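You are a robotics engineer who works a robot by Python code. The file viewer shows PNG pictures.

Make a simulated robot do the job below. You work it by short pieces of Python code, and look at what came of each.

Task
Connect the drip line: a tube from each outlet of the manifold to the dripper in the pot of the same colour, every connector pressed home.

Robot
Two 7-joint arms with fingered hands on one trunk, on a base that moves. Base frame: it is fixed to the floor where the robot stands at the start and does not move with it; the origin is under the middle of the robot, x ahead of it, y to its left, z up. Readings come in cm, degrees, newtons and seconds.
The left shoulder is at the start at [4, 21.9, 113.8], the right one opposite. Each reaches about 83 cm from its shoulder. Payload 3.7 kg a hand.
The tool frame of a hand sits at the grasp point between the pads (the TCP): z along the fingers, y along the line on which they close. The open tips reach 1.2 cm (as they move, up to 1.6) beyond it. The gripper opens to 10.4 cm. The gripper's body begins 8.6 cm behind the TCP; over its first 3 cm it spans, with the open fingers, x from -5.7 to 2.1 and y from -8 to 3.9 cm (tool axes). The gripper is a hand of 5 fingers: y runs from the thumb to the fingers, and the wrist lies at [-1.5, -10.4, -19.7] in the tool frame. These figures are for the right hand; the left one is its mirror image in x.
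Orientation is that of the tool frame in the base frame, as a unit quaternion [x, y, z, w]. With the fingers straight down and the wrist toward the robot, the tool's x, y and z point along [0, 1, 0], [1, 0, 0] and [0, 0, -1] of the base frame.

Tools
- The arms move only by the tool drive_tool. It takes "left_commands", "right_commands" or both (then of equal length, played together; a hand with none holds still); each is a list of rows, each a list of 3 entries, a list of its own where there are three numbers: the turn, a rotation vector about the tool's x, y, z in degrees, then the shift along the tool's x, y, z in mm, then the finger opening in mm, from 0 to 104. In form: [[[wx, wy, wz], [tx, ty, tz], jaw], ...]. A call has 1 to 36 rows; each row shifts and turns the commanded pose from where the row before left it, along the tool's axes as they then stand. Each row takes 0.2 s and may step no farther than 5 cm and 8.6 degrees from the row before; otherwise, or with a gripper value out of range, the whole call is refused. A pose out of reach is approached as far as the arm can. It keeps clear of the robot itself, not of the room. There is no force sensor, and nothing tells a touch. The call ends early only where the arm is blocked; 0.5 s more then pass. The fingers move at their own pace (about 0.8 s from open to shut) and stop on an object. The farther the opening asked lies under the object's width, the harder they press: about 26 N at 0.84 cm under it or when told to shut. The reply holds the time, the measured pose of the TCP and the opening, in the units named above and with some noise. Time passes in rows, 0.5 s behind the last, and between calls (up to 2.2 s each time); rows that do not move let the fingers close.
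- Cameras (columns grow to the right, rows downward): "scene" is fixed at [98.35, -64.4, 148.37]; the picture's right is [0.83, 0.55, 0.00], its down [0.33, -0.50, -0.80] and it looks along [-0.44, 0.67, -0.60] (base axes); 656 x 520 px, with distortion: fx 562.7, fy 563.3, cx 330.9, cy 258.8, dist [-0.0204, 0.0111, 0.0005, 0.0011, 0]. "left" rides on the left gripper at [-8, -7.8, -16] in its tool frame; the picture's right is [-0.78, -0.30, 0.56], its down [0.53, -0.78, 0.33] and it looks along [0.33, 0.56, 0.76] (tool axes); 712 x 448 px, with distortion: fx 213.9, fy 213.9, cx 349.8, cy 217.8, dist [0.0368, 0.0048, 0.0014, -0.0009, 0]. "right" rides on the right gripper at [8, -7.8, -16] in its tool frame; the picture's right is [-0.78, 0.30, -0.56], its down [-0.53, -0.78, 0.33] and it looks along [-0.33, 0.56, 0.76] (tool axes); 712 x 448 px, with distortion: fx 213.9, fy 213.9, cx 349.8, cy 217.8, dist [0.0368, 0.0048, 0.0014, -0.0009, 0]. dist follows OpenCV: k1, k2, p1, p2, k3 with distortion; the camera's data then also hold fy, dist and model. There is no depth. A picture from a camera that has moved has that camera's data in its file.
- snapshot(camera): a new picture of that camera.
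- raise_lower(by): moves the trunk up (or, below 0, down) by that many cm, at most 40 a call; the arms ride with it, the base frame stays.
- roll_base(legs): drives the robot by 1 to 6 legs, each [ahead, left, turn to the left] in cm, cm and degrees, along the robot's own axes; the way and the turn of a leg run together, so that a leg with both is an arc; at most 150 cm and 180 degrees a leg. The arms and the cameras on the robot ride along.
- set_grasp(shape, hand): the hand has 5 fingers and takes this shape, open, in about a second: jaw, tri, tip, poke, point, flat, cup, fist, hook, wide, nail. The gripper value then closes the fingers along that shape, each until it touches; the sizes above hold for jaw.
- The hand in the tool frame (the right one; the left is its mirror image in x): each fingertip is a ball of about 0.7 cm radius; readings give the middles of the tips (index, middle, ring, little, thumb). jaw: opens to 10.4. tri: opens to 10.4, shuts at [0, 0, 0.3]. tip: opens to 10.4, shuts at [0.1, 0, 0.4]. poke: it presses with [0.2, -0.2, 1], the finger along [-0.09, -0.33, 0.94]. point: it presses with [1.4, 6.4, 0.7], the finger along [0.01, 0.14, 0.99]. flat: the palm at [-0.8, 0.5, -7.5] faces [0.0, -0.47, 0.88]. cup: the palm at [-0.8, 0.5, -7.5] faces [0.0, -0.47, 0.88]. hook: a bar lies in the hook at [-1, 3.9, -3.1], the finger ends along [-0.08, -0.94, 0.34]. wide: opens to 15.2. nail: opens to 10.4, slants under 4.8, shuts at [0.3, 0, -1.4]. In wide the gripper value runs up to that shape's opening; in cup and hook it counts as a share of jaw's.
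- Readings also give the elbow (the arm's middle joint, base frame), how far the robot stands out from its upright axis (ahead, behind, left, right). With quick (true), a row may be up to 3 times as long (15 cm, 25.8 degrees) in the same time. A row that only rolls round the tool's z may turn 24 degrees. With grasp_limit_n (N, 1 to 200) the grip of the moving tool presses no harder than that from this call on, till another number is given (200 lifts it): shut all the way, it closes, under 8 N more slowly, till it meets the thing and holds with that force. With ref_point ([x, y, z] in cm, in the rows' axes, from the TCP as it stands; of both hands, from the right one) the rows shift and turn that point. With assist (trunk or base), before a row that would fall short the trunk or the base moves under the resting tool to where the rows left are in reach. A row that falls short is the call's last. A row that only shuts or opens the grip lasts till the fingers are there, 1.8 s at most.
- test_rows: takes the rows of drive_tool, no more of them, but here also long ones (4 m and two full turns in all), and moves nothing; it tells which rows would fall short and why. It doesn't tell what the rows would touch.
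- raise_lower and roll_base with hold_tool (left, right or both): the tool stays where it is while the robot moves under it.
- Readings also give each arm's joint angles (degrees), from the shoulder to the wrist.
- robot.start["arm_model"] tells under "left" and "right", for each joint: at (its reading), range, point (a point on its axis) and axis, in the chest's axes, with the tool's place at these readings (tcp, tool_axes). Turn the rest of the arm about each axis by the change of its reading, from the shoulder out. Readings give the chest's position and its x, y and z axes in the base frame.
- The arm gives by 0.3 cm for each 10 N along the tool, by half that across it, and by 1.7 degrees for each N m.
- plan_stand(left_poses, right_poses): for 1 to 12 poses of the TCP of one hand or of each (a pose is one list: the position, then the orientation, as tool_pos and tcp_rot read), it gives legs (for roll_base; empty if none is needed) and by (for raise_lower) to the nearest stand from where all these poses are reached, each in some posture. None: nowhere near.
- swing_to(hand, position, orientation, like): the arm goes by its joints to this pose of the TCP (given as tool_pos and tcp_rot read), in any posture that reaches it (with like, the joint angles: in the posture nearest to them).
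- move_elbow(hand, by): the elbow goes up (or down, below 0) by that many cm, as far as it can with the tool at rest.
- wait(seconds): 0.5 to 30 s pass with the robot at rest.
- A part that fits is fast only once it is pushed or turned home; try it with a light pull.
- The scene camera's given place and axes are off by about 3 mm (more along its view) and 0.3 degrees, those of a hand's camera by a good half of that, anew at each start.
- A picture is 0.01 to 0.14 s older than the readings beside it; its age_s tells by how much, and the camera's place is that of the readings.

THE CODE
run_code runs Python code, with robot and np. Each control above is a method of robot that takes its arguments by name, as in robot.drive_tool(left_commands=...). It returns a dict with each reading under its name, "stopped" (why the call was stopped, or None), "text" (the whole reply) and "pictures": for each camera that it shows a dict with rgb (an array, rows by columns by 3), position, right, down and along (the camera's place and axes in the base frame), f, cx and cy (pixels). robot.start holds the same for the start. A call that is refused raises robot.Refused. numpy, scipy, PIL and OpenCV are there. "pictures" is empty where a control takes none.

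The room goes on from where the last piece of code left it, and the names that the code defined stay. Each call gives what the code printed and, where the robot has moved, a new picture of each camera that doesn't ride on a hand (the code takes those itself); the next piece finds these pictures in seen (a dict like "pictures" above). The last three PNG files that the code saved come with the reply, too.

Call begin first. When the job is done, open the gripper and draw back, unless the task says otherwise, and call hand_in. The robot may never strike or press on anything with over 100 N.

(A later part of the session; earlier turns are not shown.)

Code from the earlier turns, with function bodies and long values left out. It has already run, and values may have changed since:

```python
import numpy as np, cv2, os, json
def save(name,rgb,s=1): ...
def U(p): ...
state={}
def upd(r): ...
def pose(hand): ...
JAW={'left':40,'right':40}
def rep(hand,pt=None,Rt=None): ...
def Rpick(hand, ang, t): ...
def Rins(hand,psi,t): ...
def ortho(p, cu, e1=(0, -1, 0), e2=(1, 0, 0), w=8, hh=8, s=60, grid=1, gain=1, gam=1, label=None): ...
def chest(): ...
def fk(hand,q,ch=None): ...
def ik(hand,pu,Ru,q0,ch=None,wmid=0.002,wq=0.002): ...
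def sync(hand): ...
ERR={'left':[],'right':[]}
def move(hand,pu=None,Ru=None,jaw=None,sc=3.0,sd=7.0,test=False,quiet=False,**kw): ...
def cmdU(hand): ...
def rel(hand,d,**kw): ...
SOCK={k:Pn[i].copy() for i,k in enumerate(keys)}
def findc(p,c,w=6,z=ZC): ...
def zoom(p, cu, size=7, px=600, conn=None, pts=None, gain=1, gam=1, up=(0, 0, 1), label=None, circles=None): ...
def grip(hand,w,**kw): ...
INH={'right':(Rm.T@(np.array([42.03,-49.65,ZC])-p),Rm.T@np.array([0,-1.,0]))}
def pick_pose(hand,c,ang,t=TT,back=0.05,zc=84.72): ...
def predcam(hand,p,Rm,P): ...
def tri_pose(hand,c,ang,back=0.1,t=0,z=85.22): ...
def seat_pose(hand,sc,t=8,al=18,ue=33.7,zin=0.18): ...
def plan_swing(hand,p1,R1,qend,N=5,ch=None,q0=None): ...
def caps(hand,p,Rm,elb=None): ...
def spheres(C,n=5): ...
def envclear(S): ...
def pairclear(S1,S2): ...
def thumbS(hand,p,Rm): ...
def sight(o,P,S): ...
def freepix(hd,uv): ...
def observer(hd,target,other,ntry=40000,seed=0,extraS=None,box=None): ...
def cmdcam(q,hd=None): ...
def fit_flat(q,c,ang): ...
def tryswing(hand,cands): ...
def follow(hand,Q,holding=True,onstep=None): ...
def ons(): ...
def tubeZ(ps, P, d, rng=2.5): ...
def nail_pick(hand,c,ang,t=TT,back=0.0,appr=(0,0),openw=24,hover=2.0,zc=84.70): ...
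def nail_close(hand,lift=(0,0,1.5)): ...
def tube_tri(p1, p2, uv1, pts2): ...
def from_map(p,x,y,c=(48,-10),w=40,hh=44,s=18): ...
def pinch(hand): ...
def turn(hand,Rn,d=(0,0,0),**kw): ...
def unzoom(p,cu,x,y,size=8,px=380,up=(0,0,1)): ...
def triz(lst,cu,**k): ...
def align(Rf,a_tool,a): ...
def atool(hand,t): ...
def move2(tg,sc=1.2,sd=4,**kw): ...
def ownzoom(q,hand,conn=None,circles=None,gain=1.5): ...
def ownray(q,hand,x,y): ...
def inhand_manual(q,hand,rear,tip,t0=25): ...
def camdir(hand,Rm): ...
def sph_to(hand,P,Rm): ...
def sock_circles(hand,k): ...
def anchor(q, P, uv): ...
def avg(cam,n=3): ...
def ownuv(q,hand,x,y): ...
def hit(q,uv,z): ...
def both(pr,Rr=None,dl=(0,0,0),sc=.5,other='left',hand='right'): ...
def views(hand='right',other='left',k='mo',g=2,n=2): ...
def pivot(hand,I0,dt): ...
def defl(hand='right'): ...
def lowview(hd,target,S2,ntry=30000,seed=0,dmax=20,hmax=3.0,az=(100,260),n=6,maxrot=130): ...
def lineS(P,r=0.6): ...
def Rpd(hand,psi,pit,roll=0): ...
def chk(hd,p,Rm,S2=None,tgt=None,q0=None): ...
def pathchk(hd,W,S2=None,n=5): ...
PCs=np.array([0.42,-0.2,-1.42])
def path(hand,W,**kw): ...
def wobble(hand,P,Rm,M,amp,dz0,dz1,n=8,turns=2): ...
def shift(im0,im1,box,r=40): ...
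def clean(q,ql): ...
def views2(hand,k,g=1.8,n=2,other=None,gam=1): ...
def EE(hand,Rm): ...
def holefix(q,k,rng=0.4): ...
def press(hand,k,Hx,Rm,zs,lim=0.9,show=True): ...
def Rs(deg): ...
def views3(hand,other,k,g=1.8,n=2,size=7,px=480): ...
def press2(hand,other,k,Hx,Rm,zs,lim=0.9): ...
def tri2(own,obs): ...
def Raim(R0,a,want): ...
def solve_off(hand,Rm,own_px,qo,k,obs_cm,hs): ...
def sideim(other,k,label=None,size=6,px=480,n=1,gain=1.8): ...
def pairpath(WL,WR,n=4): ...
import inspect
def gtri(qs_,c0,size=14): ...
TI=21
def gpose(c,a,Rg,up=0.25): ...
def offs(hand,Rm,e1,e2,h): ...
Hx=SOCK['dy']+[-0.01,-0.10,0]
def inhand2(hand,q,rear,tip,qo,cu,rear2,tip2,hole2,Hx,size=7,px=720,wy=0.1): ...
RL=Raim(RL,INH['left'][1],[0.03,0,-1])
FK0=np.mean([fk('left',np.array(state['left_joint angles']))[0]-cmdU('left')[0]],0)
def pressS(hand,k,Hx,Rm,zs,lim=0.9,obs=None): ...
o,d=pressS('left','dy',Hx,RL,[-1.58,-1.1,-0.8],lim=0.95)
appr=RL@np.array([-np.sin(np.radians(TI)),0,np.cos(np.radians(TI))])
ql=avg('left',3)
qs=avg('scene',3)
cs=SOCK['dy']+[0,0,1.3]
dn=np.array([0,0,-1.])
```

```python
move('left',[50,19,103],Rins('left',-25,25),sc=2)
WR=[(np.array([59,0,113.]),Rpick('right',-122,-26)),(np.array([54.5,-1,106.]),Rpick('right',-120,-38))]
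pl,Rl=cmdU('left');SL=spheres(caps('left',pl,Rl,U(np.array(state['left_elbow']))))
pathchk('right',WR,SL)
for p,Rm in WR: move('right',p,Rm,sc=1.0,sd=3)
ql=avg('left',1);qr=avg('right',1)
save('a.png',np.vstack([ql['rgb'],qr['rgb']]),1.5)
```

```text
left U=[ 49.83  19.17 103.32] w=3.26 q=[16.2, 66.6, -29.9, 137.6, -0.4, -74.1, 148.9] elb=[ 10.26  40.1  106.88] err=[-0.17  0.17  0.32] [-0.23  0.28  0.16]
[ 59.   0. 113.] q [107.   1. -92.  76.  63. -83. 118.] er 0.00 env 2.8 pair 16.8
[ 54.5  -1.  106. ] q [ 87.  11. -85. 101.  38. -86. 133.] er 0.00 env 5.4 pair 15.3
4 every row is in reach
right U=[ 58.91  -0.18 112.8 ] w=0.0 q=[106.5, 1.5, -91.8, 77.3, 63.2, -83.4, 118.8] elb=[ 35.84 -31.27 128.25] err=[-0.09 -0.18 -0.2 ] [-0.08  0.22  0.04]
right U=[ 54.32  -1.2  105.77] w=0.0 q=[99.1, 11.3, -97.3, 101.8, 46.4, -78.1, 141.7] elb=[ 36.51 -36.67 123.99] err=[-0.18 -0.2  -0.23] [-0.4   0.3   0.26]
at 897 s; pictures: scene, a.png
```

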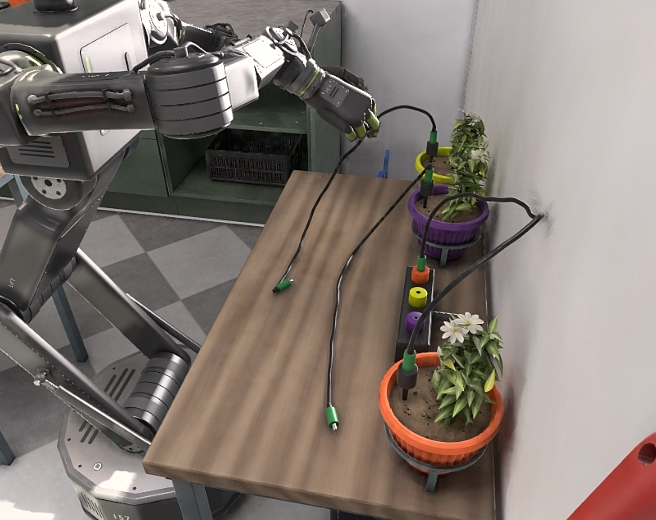

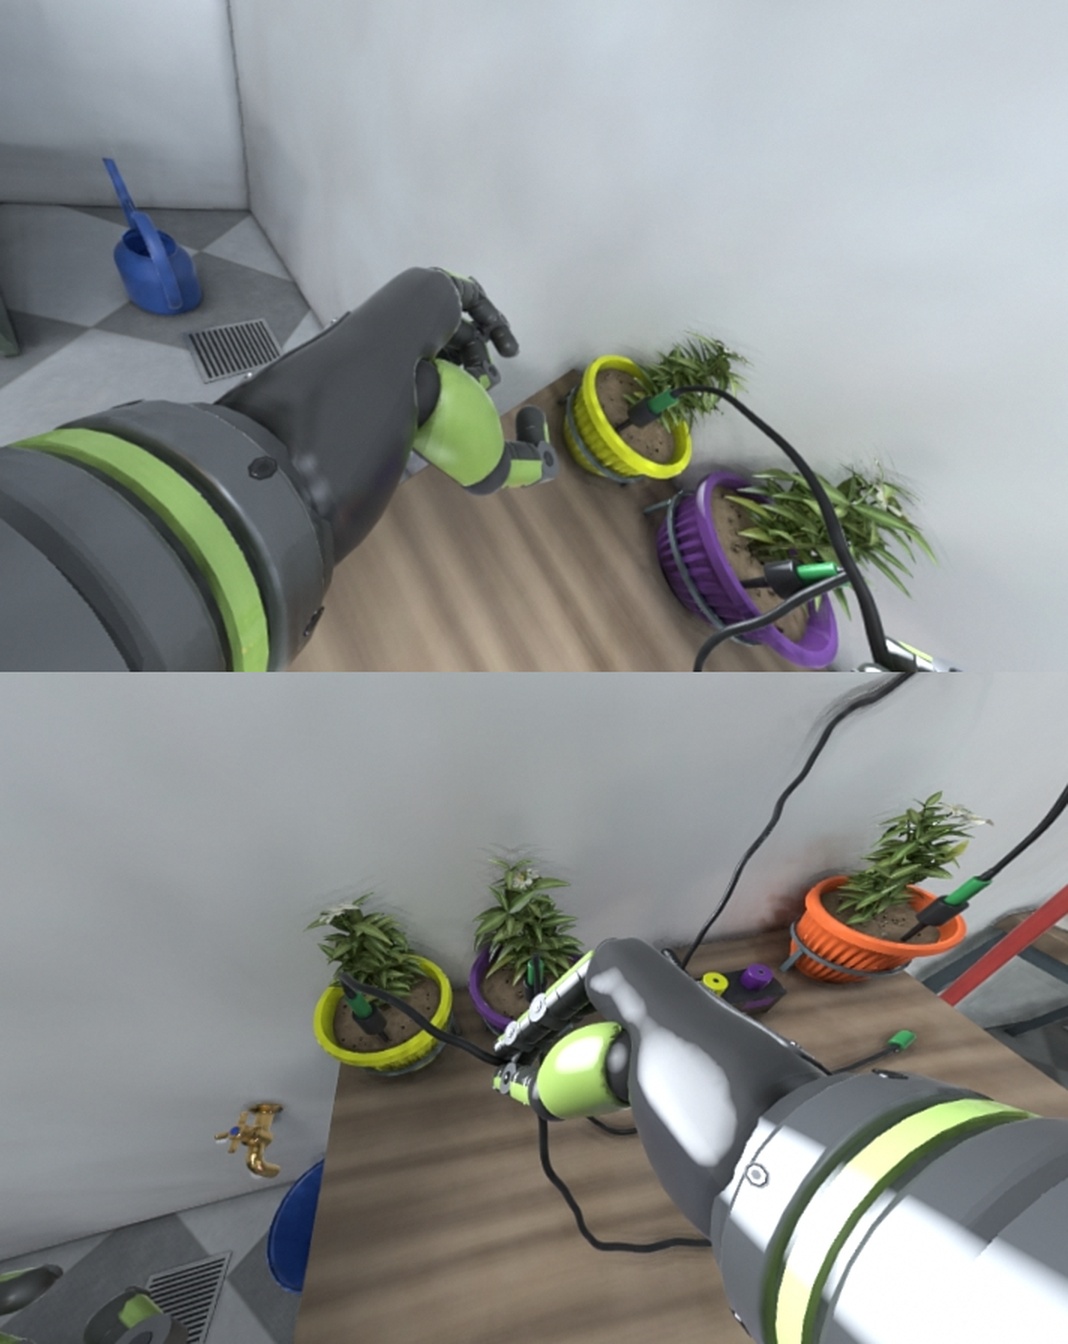

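```python
move('left',[42,30,108],Rins('left',-15,30),sc=2.5)
pl,Rl=cmdU('left');SL=spheres(caps('left',pl,Rl,U(np.array(state['left_elbow']))))
WR=[(np.array([53,5,108.]),Rpick('right',-118,-36)),(np.array([51,11,105.]),Rpick('right',-120,-36))]
pathchk('right',WR,SL)
for p,Rm in WR: move('right',p,Rm,sc=1.0,sd=3)
ql=avg('left',1);qr=avg('right',1)
save('a.png',np.vstack([ql['rgb'],qr['rgb']]),1.5)
```

```text
left U=[ 45.3   25.44 106.08] w=3.26 q=[6.6, 97.0, -24.0, 144.0, 8.4, -70.2, 171.8] elb=[  6.14  42.61 122.89] err=[ 3.3  -4.56 -1.92] [-0.89 -1.71 -4.06]
clock: 900.8
left_tool_pos: [31.76, 41.12, 106.08]
left_tcp_rot: [-0.031, 0.857, 0.015, 0.514]
left_width: 3.26
left_shape: nail
left_fingertips: [[-0.23, 2.35, -1.45], [0.93, -0.31, -4.67], [2.49, -0.66, -5.59], [3.62, -0.76, -6.2], [-0.08, -2.37, -1.47]]
left_joint angles: [6.6, 97.0, -24.0, 144.0, 8.4, -70.2, 171.8]
left_elbow: [-11.0, 41.62, 122.89]
left hand out of reach, approached as far as the arm can: row 4 (row 4: joint 4, 7 at its end (1 is at the shoulder); short by 1.2 cm and 1.0 degrees)
right_tool_pos: [50.51, 20.11, 105.75]
right_tcp_rot: [0.709, 0.628, 0.239, -0.215]
right_width: 0.0
right_shape: tri
right_fingertips: [[0.78, 0.29, 0.37], [-0.66, 0.25, 0.57], [-2.5, -0.42, -6.58], [-3.71, -0.56, -6.91], [0.07, -1.34, 0.39]]
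right_joint angles: [99.1, 11.4, -97.3, 101.7, 46.5, -78.1, 141.6]
right_elbow: [47.88, -20.05, 124.13]
left joints allow a turn about the tool's z of: [240.0, -70.0]
trunk travel left (down, up): [-43.0, 4.1]
robot x, y, heading: [4.98, -9.68, 23.3]
stands out: [56.1, 32.2, 60.8, 31.4]
chest position: [5.38, -9.07, 119.22]
chest axes: [[0.9178, 0.3971, -0.0018], [-0.3971, 0.9178, -0.0018], [0.0009, 0.0024, 1.0]]
Traceback (most recent call last):
  File "code205", line 1, in <module>
    move('left',[42,30,108],Rins('left',-15,30),sc=2.5)
    ~~~~^^^^^^^^^^^^^^^^^^^^^^^^^^^^^^^^^^^^^^^^^^^^^^^
  File "code14", line 18, in move
    print(r['text']);sync(hand);raise RuntimeError('stopped/short')
                                ^^^^^^^^^^^^^^^^^^^^^^^^^^^^^^^^^^^
RuntimeError: stopped/short
at 901 s; pictures: scene
```

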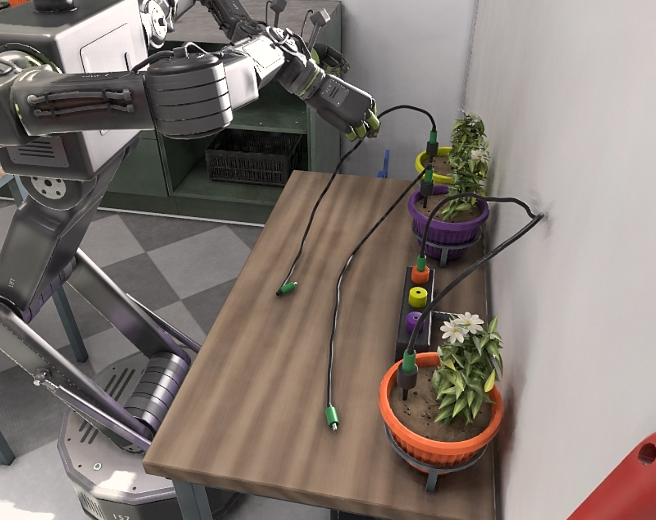

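```python
ERR['left']=[]
pr,Rr=cmdU('right');SR=spheres(caps('right',pr,Rr,U(np.array(state['right_elbow']))))
WLp=[(np.array([52,34,108.]),Rpd('left',5,45,0))]
pathchk('left',WLp,SR)
```

```text
[ 52.  34. 108.] q [ 37.  98. -51. 120. -12. -29. 107.] er 0.00 env 19.5 pair 19.4
10 every row is in reach
at 903 s; pictures: scene
```

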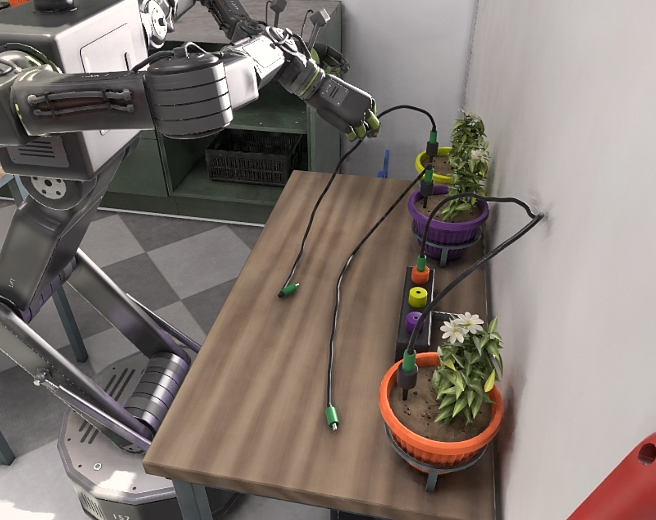

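```python
move('left',*WLp[0],sc=2.5,sd=7)
pl,Rl=cmdU('left');SL=spheres(caps('left',pl,Rl,U(np.array(state['left_elbow']))))
WR=[(np.array([52,3,102.]),Rpick('right',-118,-38))]
pathchk('right',WR,SL)
for p,Rm in WR: move('right',p,Rm,sc=1.0,sd=3)
grip('right',45)
p,Rm=cmdU('right')
move('right',p-Rm[:,2]*7,Rm,sc=1.5)
upd(robot.wait(seconds=2))
ql=avg('left',1);qr=avg('right',1)
save('a.png',np.vstack([ql['rgb'],qr['rgb']]),1.5)
```

```text
left U=[ 52.1   33.82 108.07] w=3.26 q=[2.2, 109.5, -26.0, 119.7, -27.6, -33.6, 133.6] elb=[  5.97  41.22 128.97] err=[ 0.1  -0.18  0.07] [-0.14  0.22  0.  ]
[ 52.   3. 102.] q [ 76.   5. -81.  99.  27. -90. 130.] er 0.00 env 9.5 pair 17.8
2 every row is in reach
right U=[ 51.94   2.73 101.91] w=0.0 q=[94.2, 4.9, -99.4, 100.4, 40.7, -79.5, 146.3] elb=[ 37.01 -33.22 121.53] err=[-0.06 -0.27 -0.09] [-0.12 -0.   -0.07]
right w 4.44 [[0.77, 2.93, 0.46], [-0.92, 2.88, 0.39], [-0.07, -3.15, 0.3]]
right U=[ 49.77  -1.12 107.55] w=4.43 q=[100.9, 12.3, -95.2, 110.8, 47.7, -83.5, 145.2] elb=[ 36.2  -36.92 125.24] err=[-0.21 -0.31  0.03] [-0.14  0.06  0.03]
at 916 s; pictures: scene, a.png
```

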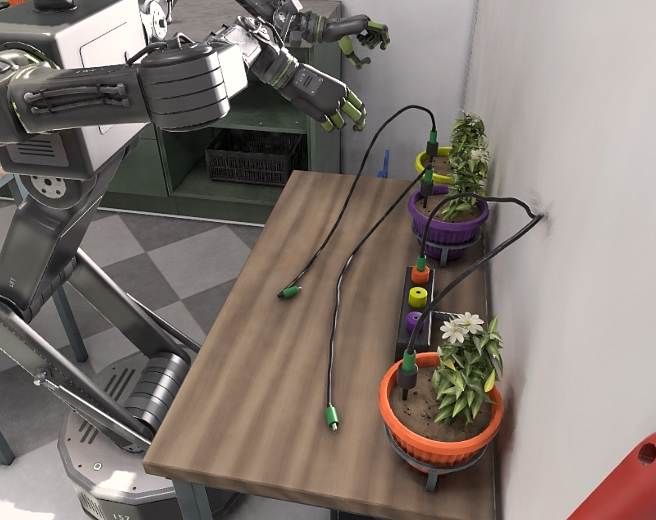

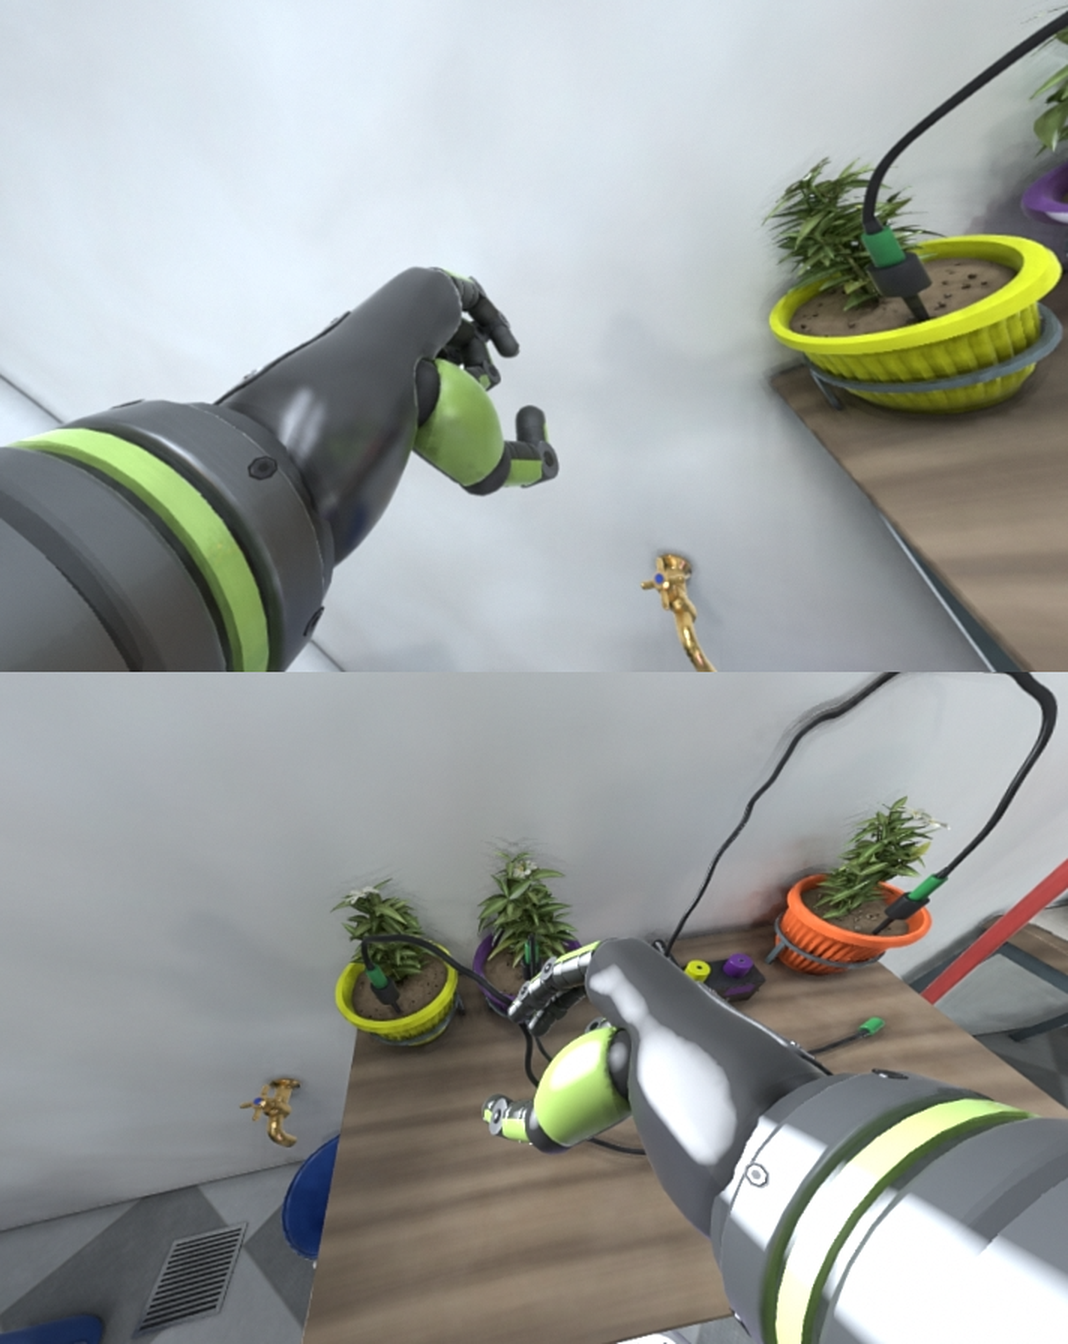

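```python
qs=avg('scene',3)
cC=findc(qs,[56.6,-48.5],w=8);print(cC)
cD=findc(qs,[45,-21],w=10);print(cD)
save('a.png',ortho(qs,[55,-25,84.5],w=80,hh=48,s=15,grid=5,gain=1.3))
p,Rm=pick_pose('right',cC[0],-85,28);chk('right',p,Rm)
for P,Rm in [([55,-33,94],Rpick('left',72,-35)),([57,-24,118],Rpick('left',110,-15)),([64,-24,113],Rpick('left',110,-15)),([65,-26,114],Rpick('left',100,-15))]:
    chk('left',P,Rm)
for psi in (0,10,20,30):
    Rm=Rins('right',psi,27);chk('right',SOCK['mp']+[0,0,1.55]-Rm@PCs,Rm)
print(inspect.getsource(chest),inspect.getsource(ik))
```

```text
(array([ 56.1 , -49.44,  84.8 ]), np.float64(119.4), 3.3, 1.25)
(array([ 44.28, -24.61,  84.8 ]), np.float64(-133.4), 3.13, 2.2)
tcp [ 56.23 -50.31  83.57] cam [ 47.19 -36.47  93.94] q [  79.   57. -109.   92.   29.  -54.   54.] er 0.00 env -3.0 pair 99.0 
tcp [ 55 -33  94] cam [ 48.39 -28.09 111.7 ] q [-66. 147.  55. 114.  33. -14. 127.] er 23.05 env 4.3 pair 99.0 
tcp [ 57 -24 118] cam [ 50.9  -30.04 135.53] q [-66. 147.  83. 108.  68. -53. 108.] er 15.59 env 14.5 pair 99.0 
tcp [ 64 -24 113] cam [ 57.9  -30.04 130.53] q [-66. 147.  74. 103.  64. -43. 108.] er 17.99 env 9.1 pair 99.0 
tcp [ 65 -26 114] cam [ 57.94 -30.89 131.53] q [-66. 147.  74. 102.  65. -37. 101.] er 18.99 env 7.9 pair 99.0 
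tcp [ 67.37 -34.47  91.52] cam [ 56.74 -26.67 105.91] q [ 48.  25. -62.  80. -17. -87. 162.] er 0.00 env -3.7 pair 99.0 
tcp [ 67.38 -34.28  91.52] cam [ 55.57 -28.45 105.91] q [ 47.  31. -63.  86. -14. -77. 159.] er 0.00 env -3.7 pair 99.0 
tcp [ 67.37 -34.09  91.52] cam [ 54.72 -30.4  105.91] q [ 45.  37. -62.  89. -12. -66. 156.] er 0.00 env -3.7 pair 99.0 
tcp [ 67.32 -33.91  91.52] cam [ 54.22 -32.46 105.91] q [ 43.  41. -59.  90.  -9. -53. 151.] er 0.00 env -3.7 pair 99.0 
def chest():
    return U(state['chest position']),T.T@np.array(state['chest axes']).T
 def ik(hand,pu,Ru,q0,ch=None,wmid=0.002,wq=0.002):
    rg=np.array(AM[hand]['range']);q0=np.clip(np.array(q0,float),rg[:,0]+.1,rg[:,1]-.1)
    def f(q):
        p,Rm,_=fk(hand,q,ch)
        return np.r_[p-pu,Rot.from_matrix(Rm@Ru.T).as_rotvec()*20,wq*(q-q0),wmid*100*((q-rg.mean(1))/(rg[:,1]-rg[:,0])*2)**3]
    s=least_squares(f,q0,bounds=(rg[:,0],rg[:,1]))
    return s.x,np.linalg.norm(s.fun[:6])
at 916 s; pictures: a.png
```

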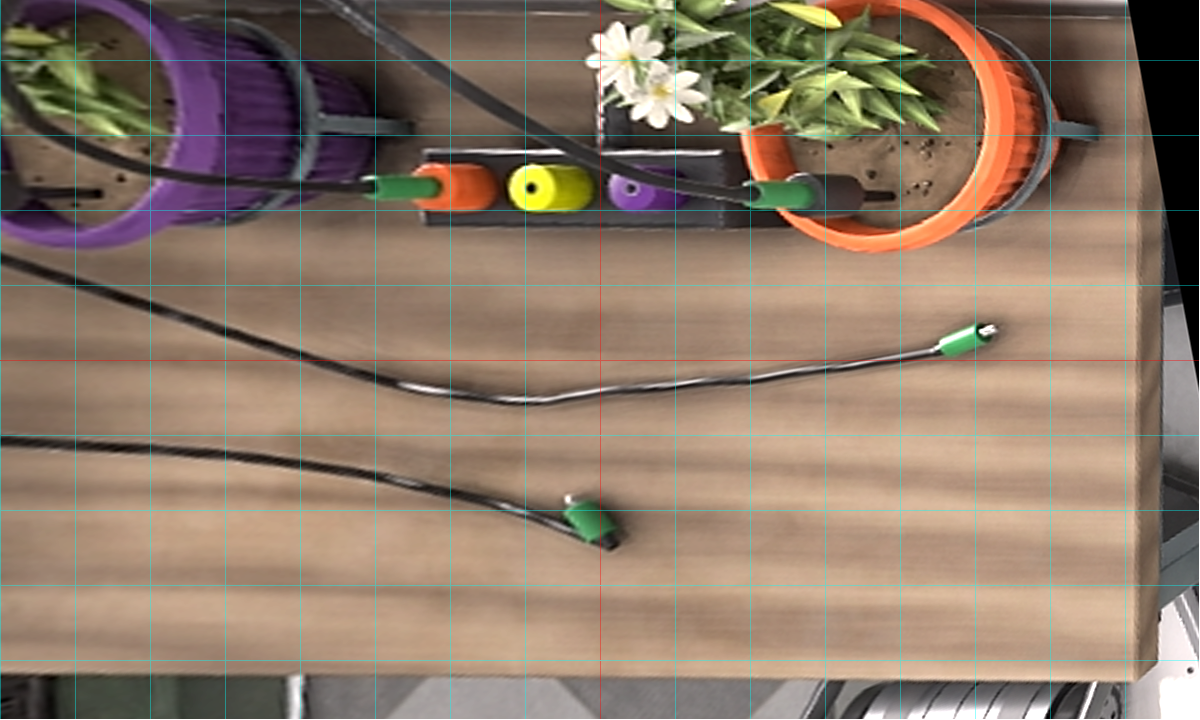

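```python
seed=[100,5,-85,85,60,-90,100]
c0_,R0_=chest()
for ds in (0,-8,-14):
    ch=(c0_+[0,ds,0],R0_);print('ds',ds)
    for P,Rm in [([55,-33,94],Rpick('left',72,-35)),([57,-24,118],Rpick('left',110,-15)),([64,-24,113],Rpick('left',110,-15)),([65,-26,114],Rpick('left',100,-10))]:
        q,er=ik('left',np.array(P,float),Rm,seed,ch);print('  L',P,np.round(q),'%.2f'%er,fk('left',q,ch)[2][3])
    for psi in (10,20):
        Rm=Rins('right',psi,25);q,er=ik('right',SOCK['mp']+[0,0,1.55]-Rm@PCs,Rm,[48,25,-62,80,-17,-87,162],ch);print('  R',psi,np.round(q),'%.2f'%er,fk('right',q,ch)[2][3])
    p,Rm=pick_pose('right',cC[0],-68,28);q,er=ik('right',p,Rm,[79,57,-109,92,29,-54,54],ch);print('  pick',np.round(q),'%.2f'%er)
```

```text
ds 0
  L [55, -33, 94] [ 73.  -3. -84.  64.  60. -41.  66.] 0.00 [ 35.2    8.05 110.57]
  L [57, -24, 118] [111.  -8. -87.  61.  71. -87.  94.] 0.00 [ 33.89   5.15 130.86]
  L [64, -24, 113] [102. -15. -85.  40.  63. -78.  82.] 0.01 [ 34.3    1.39 126.18]
  L [65, -26, 114] [105. -23. -89.  24.  74. -72.  62.] 0.59 [ 32.38  -2.65 127.03]
  R 10 [ 32.  21. -39.  86. -29. -70. 145.] 0.00 [ 22.7  -42.75  95.17]
  R 20 [ 31.  28. -39.  89. -22. -60. 142.] 0.00 [ 21.54 -45.93  95.93]
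  pick [ 70.  63. -97.  93.  31. -40.  33.] 0.00
ds -8
  L [55, -33, 94] [ 72.  11. -83.  78.  61. -42.  64.] 0.00 [ 34.84   7.88 109.92]
  L [57, -24, 118] [111.   7. -87.  77.  72. -87.  95.] 0.00 [ 34.38   5.4  131.13]
  L [64, -24, 113] [102.   2. -86.  61.  64. -80.  85.] 0.00 [ 35.9    2.57 126.34]
  L [65, -26, 114] [103.  -5. -84.  48.  67. -78.  67.] 0.00 [ 35.52  -1.01 126.68]
  R 10 [ 36.  12. -44.  81. -34. -76. 148.] 0.00 [ 24.75 -45.58  95.09]
  R 20 [ 34.  18. -45.  86. -27. -67. 144.] 0.00 [ 23.73 -48.9   95.22]
  pick [ 70.  55. -97.  98.  26. -52.  41.] 0.00
ds -14
  L [55, -33, 94] [ 71.  21. -81.  85.  64. -42.  59.] 0.00 [ 33.5   7.1 109.7]
  L [57, -24, 118] [111.  17. -87.  86.  72. -87.  93.] 0.00 [ 33.62   4.99 130.71]
  L [64, -24, 113] [102.  12. -86.  71.  65. -80.  84.] 0.00 [ 35.57   2.29 126.1 ]
  L [65, -26, 114] [102.   6. -84.  60.  67. -78.  68.] 0.00 [ 35.81  -0.82 126.53]
  R 10 [ 39.   5. -49.  75. -36. -80. 151.] 0.00 [ 26.26 -47.42  95.85]
  R 20 [ 37.  11. -49.  81. -31. -71. 146.] 0.00 [ 25.34 -50.76  95.42]
  pick [ 70.  48. -97.  99.  24. -60.  46.] 0.00
at 916 s; pictures: none, as the robot has not moved
```

```python
move('right',[47,-12,110],Rpick('right',-100,-15),sc=2.5)
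r=upd(robot.roll_base(legs=[[0,-8,0]]));print(r['stopped'])
upd(robot.set_grasp(shape='nail',hand='right'));upd(robot.set_grasp(shape='tri',hand='left'))
for hd in('left','right'): sync(hd);ERR[hd]=[]
JAW['left']=45;JAW['right']=24
print(chest());rep('left');rep('right')
cC=findc(avg('scene',2),cC[0],w=8);print(cC)
p,Rm=pick_pose('right',cC[0],-68,28)
pathchk('right',[(np.array([50,-38,102.]),Rpick('right',-80,15)),(p+[-1,0,7],Rm)])
S=spheres(caps('right',p,Rm));print(sorted([(round(np.hypot(s[0]-70.4,s[1]+51.2)-7.4-s[3],1),round(s[2],1)) for s in S])[:5])
```

```text
right U=[ 46.8  -12.22 109.83] w=4.43 q=[110.6, 29.0, -93.5, 117.4, 69.8, -81.0, 106.6] elb=[ 32.44 -46.15 129.22] err=[-0.2  -0.22 -0.17] [-0.14 -0.08  0.33]
None
(array([  1.48, -18.68, 119.08]), array([[ 1.  , -0.01,  0.  ],
       [ 0.01,  1.  ,  0.  ],
       [-0.  , -0.  ,  1.  ]]))
left U=[ 52.27  25.86 108.07] w=9.91 q=[2.3, 109.7, -26.0, 119.6, -27.4, -33.4, 133.7] elb=[  6.27  32.97 129.09]
right U=[ 46.89 -20.08 109.88] w=9.22 q=[110.6, 29.0, -93.5, 117.4, 69.8, -81.1, 106.7] elb=[ 32.23 -54.49 128.85]
(array([ 56.11, -49.44,  84.8 ]), np.float64(119.5), 3.32, 1.24)
[ 50. -38. 102.] q [100.  49. -98. 120.  57. -81.  60.] er 0.00 env 14.4 pair 99.0
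[ 55.49 -50.24  90.57] q [ 69.  60. -83. 107.  34. -62.  30.] er 0.00 env 2.3 pair 99.0
9 every row is in reach
[(np.float64(1.5), np.float64(86.2)), (np.float64(1.8), np.float64(87.4)), (np.float64(2.2), np.float64(88.5)), (np.float64(2.6), np.float64(89.7)), (np.float64(3.0), np.float64(90.9))]
at 921 s; pictures: scene
```

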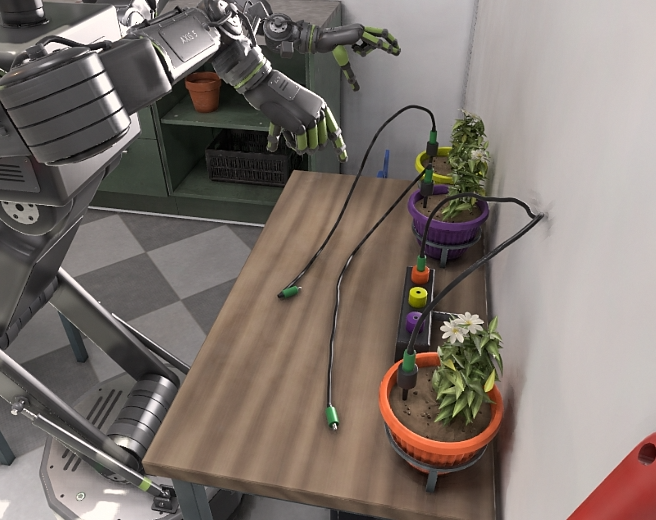

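```python
qs=avg('scene',2)
c,an=fit_flat(qs,cC[0],-68);print(c,an)
move('right',[50,-38,102.],Rpick('right',-80,15),jaw=24,sc=3)
ims=[]
im=nail_pick('right',c,an,28,back=0.2,appr=(-1.2,0))
q=avg('right',2)
save('a.png',np.hstack([cv2.resize(im,(720,720)),ownzoom(q,'right')]))
```

```text
[ 56.1  -49.35  84.73] -55.195142553471086
right U=[ 50.11 -38.19 101.88] w=2.47 q=[109.5, 47.9, -108.9, 120.0, 59.1, -75.1, 63.6] elb=[ 27.23 -63.03 126.34] err=[ 0.11 -0.19 -0.12] [-0.07  0.03 -0.12]
refined [ 55.98 -49.37  84.73] -56.8
right U=[ 56.43 -49.96  83.61] w=2.51 q=[86.6, 56.4, -118.9, 99.5, 27.0, -36.4, 41.7] elb=[ 24.29 -66.02 116.99] err=[-0.   -0.02  0.06] [ 0.29  0.25 -0.24]
at 932 s; pictures: scene, a.png
```

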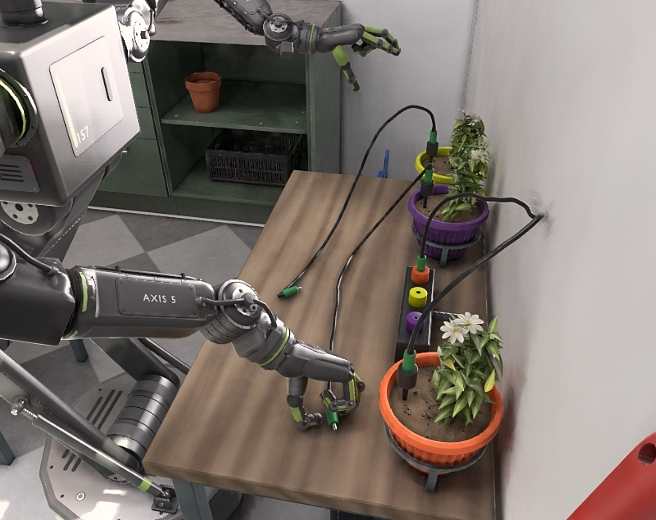

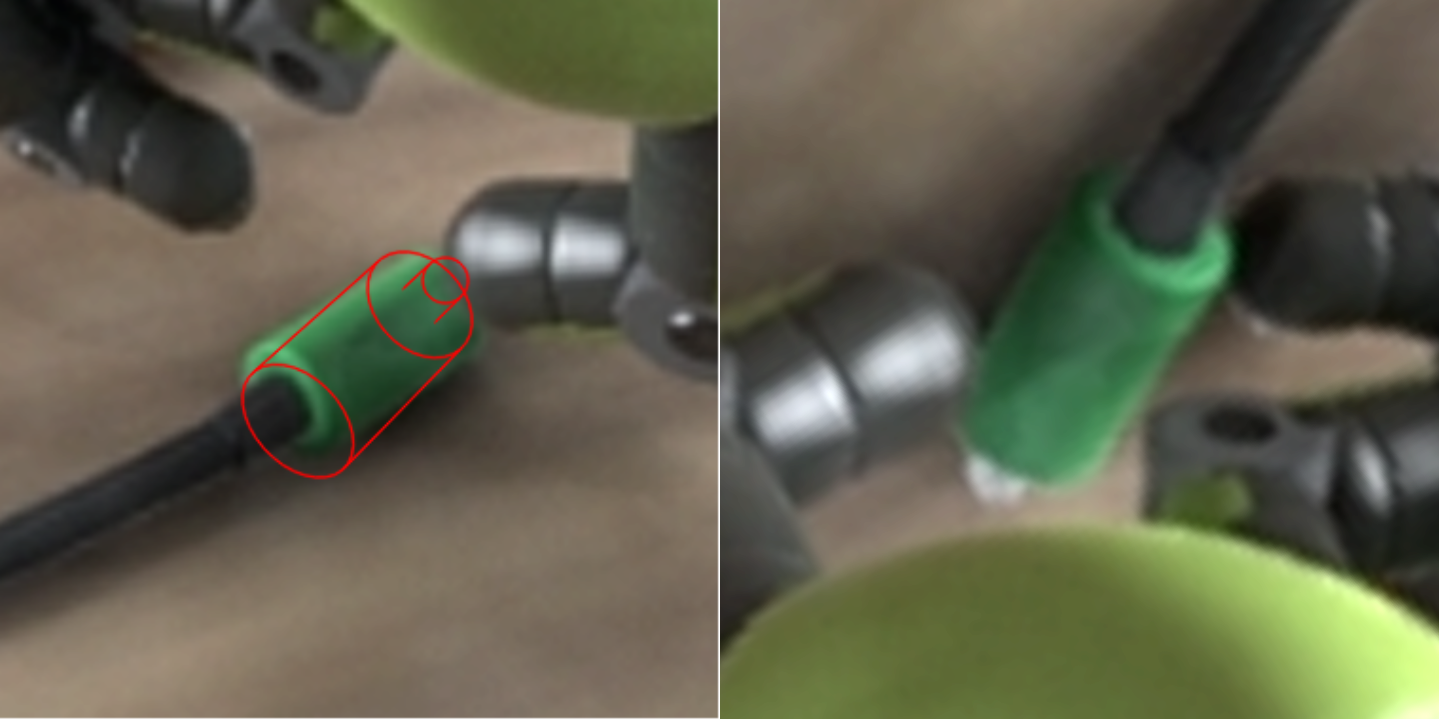

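```python
A=hit(q,ownuv(q,'right',440,228),84.73);P=hit(q,ownuv(q,'right',279,473),84.73)
a=(P-A)/np.linalg.norm(P-A);an=np.degrees(np.arctan2(a[1],a[0]));c=A+1.3*a
print(A,P,np.linalg.norm(P-A),an,c)
p,Rm=pick_pose('right',c,an,28,0.2,84.70)
S=spheres(caps('right',p,Rm));print(sorted([(round(np.hypot(s[0]-70.4,s[1]+51.2)-7.4-s[3],1),round(s[2],1)) for s in S])[:2])
move('right',p+[0,0,0.25],Rm,sc=.4,sd=3,quiet=True);move('right',p,Rm,sc=.3)
q=avg('right',2)
pc,Rc=cmdU('right');I=(Rc.T@(c-pc),Rc.T@a)
save('a.png',ownzoom(q,'right',conn=I))
```

```text
[ 55.71 -48.33  84.73] [ 56.86 -51.31  84.73] 3.189907626042199 -68.89710554282546 [ 56.18 -49.54  84.73]
[(np.float64(1.4), np.float64(86.1)), (np.float64(1.8), np.float64(87.3))]
right U=[ 56.4  -50.27  83.79] w=2.36 q=[83.8, 53.3, -114.9, 99.7, 26.5, -50.1, 51.8] elb=[ 25.27 -64.96 116.54] err=[-0.09 -0.07  0.24] [ 0.19 -0.09 -0.17]
at 934 s; pictures: scene, a.png
```

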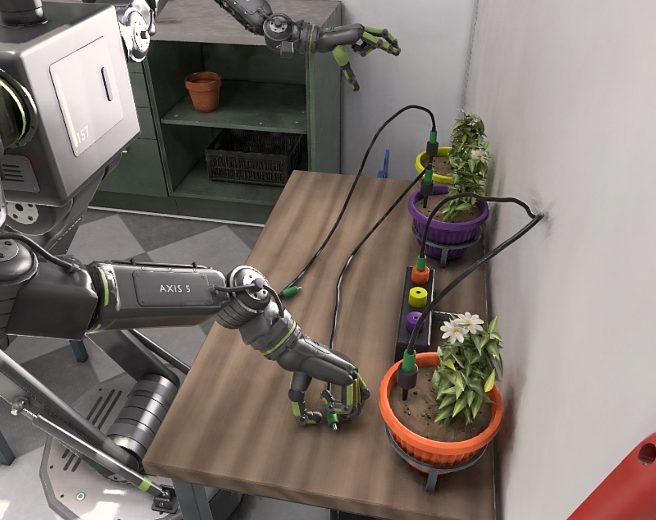

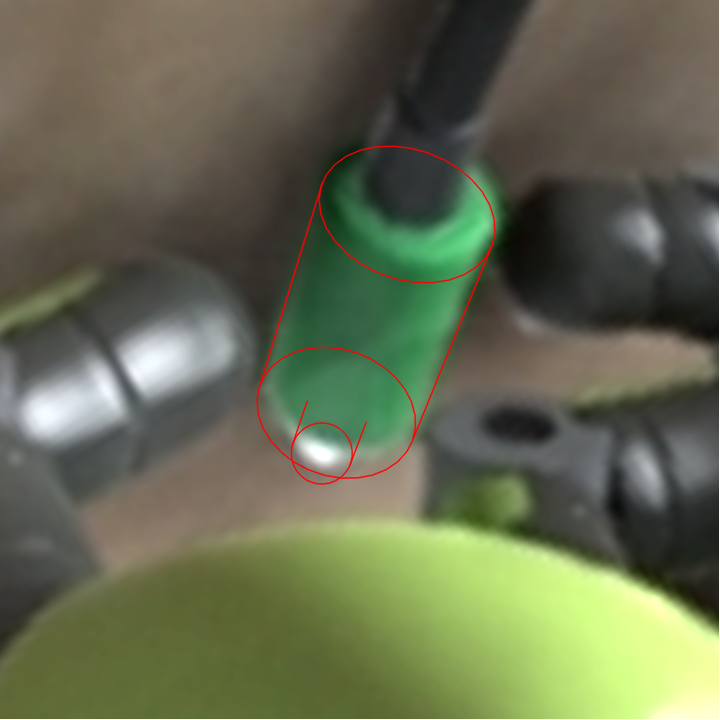

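```python
ims=[]
nail_close('right',lift=(-0.5,0,1.5))
q=avg('right',2)
INH['right']=I
save('a.png',ownzoom(q,'right',conn=I))
```

```text
open 934.0 2.36 (array([352.  , 252.29]), 408) [[0.15, 1.94, -1.27], [-0.91, -0.43, -4.71], [0.21, -2.01, -1.5]]
right w 1.11 [[0.24, 1.12, -1.39], [-0.91, -0.43, -4.88], [0.24, -1.43, -1.51]]
shut 935.8 1.01 (array([351.06, 251.89]), 325) [[0.36, 1.11, -1.37], [-0.84, -0.41, -5.34], [0.24, -1.43, -1.51]]
right w 0.83 [[0.5, 1.01, -1.29], [-0.78, -0.27, -5.7], [0.25, -1.47, -1.49]]
lift 937.3 0.83 (array([349.99, 251.73]), 316) [[0.5, 1.01, -1.29], [-0.78, -0.27, -5.7], [0.25, -1.47, -1.49]]
at 937 s; pictures: scene, a.png
```

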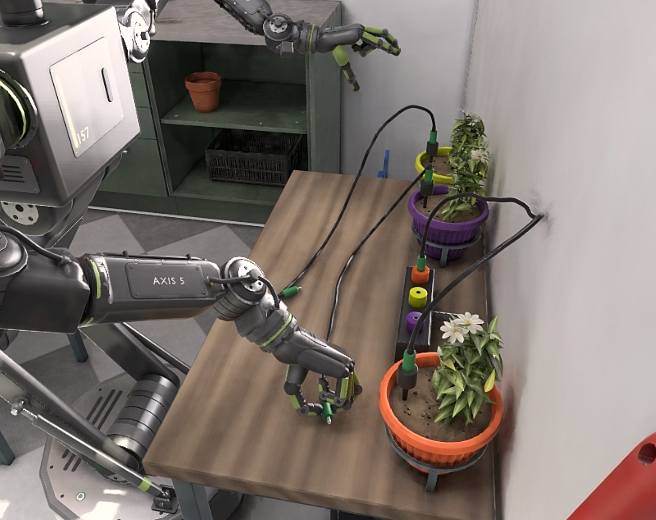

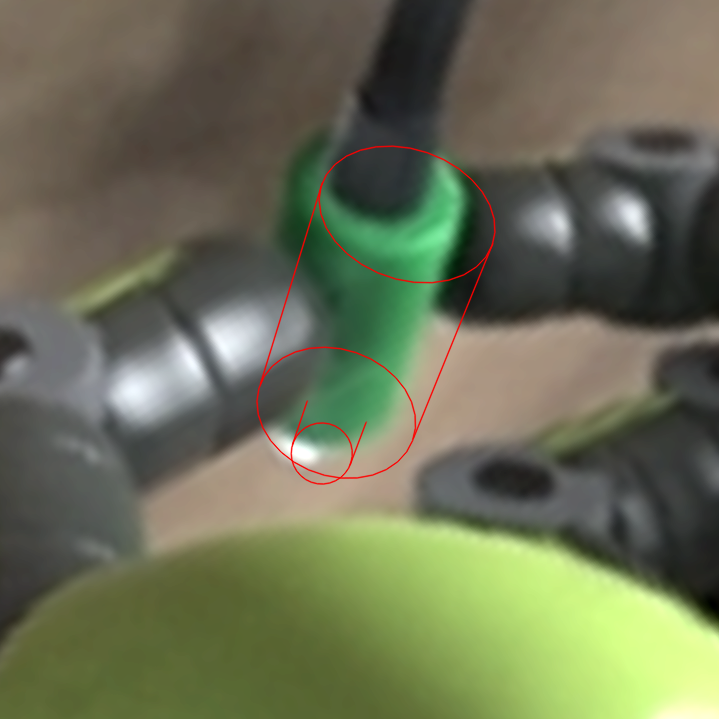

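```python
W=[(np.array([53,-51,90.]),Rpick('right',-82,28)),(np.array([50,-52,98.]),Rpick('right',-98,28))]
pathchk('right',W)
for p,Rm in W: move('right',p,Rm,sc=1.0,sd=3)
q=avg('right',2);qs=avg('scene',2)
pr,Rr=cmdU('right');SR=spheres(caps('right',pr,Rr,U(np.array(state['right_elbow']))))
WLp=[(np.array([50,15,118.]),Rpick('left',85,-25)),(np.array([52,-10,116.]),Rpick('left',78,-30)),(np.array([54,-26,104.]),Rpick('left',75,-35))]
pathchk('left',WLp,SR)
save('a.png',ownzoom(q,'right',conn=I));save('b.png',q['rgb'],2)
```

```text
[ 53. -51.  90.] q [ 65.  58. -80. 110.  29. -76.  43.] er 0.00 env -0.6 pair 99.0
[ 50. -52.  98.] q [ 85.  59. -90. 116.  41. -94.  56.] er 0.00 env 5.0 pair 99.0
4 every row is in reach
right U=[ 52.82 -50.95  90.06] w=0.78 q=[91.1, 57.0, -112.7, 111.1, 34.1, -68.6, 56.7] elb=[ 24.14 -66.38 118.99] err=[-0.18  0.05  0.06] [ 0.2   0.23 -0.15]
right U=[ 49.77 -51.96  98.19] w=0.71 q=[101.6, 57.5, -109.4, 117.2, 46.9, -88.0, 63.1] elb=[ 23.96 -66.4  122.19] err=[-0.23  0.04  0.19] [ 0.35 -0.01 -0.19]
[ 50.  15. 118.] q [-13. 141.  -4.  92.  -1.  42. 160.] er 0.00 env 14.0 pair 47.1
[ 52. -10. 116.] q [-32. 147.  27. 104.  -1.  19. 172.] er 2.83 env 10.7 pair 23.3
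[ 54. -26. 104.] q [-66. 147.  60. 107.  70. -19.  92.] er 6.30 env 10.3 pair 9.2
18 every row is in reach
at 942 s; pictures: scene, a.png, b.png
```

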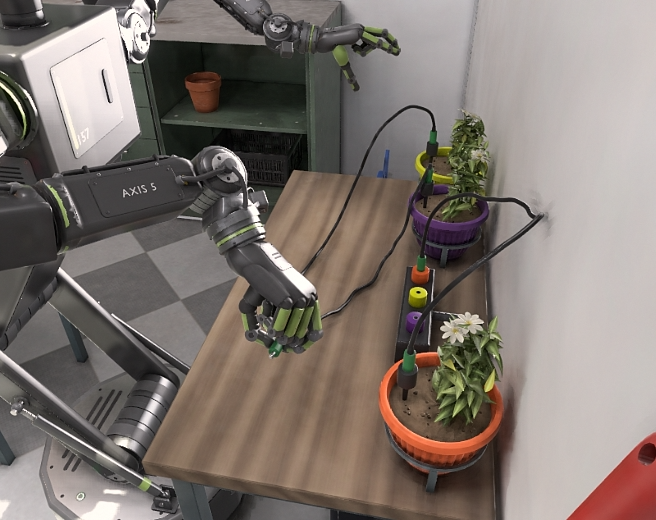

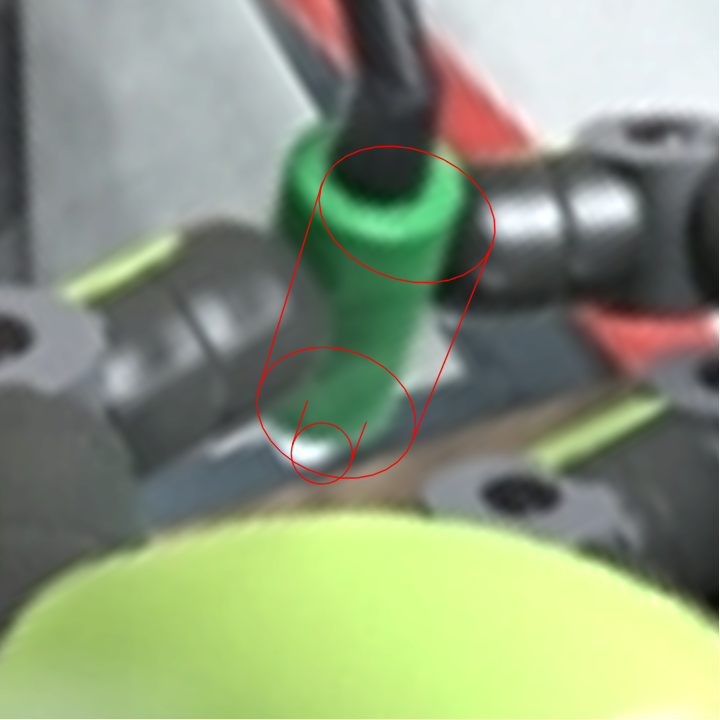

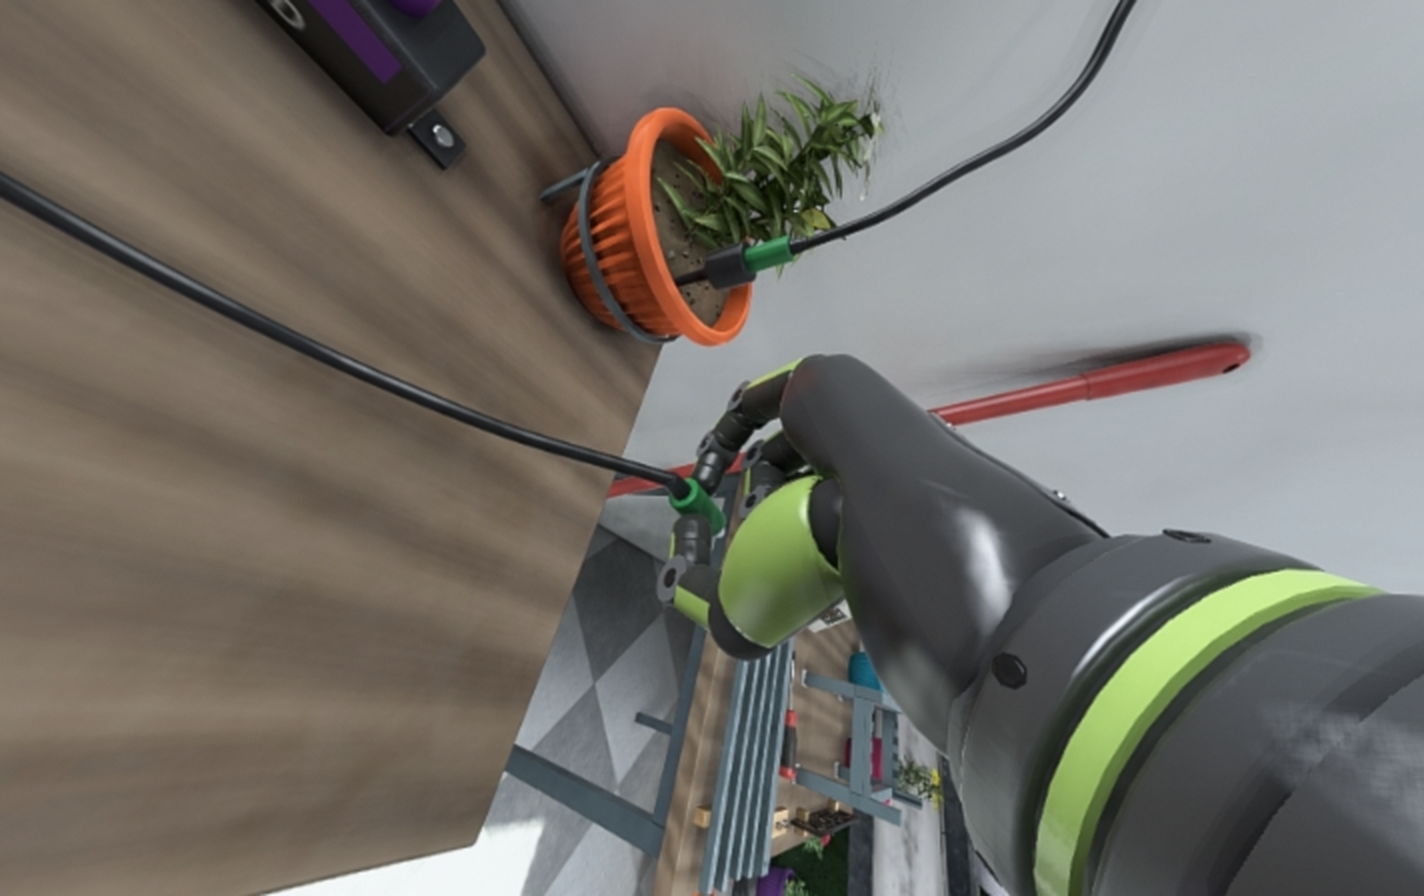

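```python
move('left',[52,18,119.],Rpick('left',88,-35),sc=2.5,sd=6)
move('left',[54,2,120.],Rpick('left',82,-35),sc=2.5,sd=6)
pathchk('left',[(np.array([52,-14,114.]),Rpick('left',78,-35)),(np.array([53,-26,102.]),Rpick('left',75,-35))],SR)
```

```text
left U=[ 52.04  17.93 119.13] w=4.51 q=[-17.0, 134.9, -2.5, 82.6, 4.1, 49.2, 159.2] elb=[ 13.3   25.89 140.17] err=[ 0.04 -0.07  0.13] [-0.22  0.04 -0.16]
left U=[ 53.88   2.06 119.99] w=4.51 q=[-22.7, 146.6, 11.5, 92.6, 7.7, 36.9, 166.9] elb=[ 17.24  20.16 143.02] err=[-0.12  0.06 -0.01] [0.   0.14 0.04]
[ 52. -14. 114.] q [-38. 147.  33. 107.   1.  12. 172.] er 2.68 env 9.8 pair 19.2
[ 53. -26. 102.] q [-66. 147.  57. 109.  61. -17. 101.] er 6.42 env 10.8 pair 9.1
8 left hand would fall short: row 2, 3, 4, 5, 6, 7, 8 (row 2: joint 2, 7 at its end (1 is at the shoulder); short by 3.3 cm and 1.0 degrees; another posture of the arm reaches the last pose; with assist the robot looks for a place from which the rows are in reach)
at 947 s; pictures: scene
```

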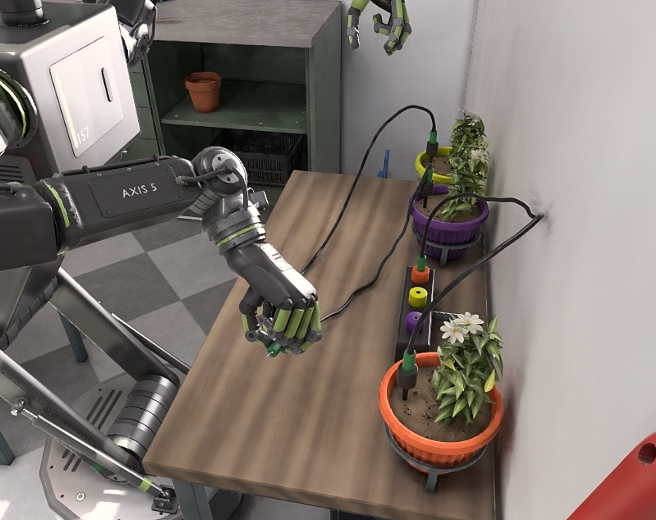

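```python
Pt=np.array([48,2,124.]);Rt=Rpick('left',82,-35)
qt,er=ik('left',Pt,Rt,[100,45,-85,100,60,-60,80]);print(np.round(qt),er)
q0=np.array(state['left_joint angles'])
for f in np.linspace(0,1,9):
    qq=q0+(qt-q0)*f;p_,R_,J=fk('left',qq);S=spheres(caps('left',p_,R_,J[3]));print(np.round(p_),np.round(J[3]),'env %.1f pair %.1f'%(envclear(S),pairclear(S,SR)))
```

```text
[101.  64. -66. 101. 106. -74.  47.] 0.0013895390845470323
[ 54.   2. 120.] [ 17.  20. 143.] env 12.4 pair 36.2
[ 56.  13. 131.] [ 10.  25. 142.] env 17.6 pair 50.0
[ 55.  24. 136.] [  4.  29. 138.] env 19.9 pair 62.4
[ 53.  34. 136.] [  1.  32. 132.] env 22.6 pair 69.1
[ 52.  38. 132.] [  2.  34. 126.] env 23.0 pair 69.1
[ 54.  34. 126.] [  5.  35. 121.] env 20.8 pair 66.5
[ 56.  24. 123.] [ 10.  35. 119.] env 16.5 pair 58.0
[ 54.  12. 123.] [ 15.  33. 120.] env 13.1 pair 46.5
[ 48.   2. 124.] [ 20.  31. 123.] env 18.9 pair 36.4
at 947 s; pictures: none, as the robot has not moved
```

```python
move('left',[50,14,123.],Rpick('left',85,-38),sc=2.5,sd=6)
r=upd(robot.move_elbow(hand='left',by=-20));rep('left');print(r['text'][:200])
```

```text
left U=[ 49.9   14.03 122.85] w=4.51 q=[-11.8, 136.1, -0.9, 86.8, 4.4, 51.1, 163.5] elb=[ 11.56  25.08 141.43] err=[-0.1   0.03 -0.15] [-0.14 -0.1   0.12]
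left U=[ 49.95  14.08 122.81] w=4.51 q=[-12.3, 130.3, 6.2, 86.6, -7.1, 51.4, 171.7] elb=[ 11.15  26.87 139.08]
clock: 949.0
left_tool_pos: [40.48, 32.48, 122.81]
left_tcp_rot: [0.555, 0.766, -0.191, 0.264]
left_width: 4.51
left_shape: tri
left_fingertips: [[-0.74, 2.95, 0.36], [0.97, 2.95, 0.34], [2.48, -0.72,
at 949 s; pictures: scene
```

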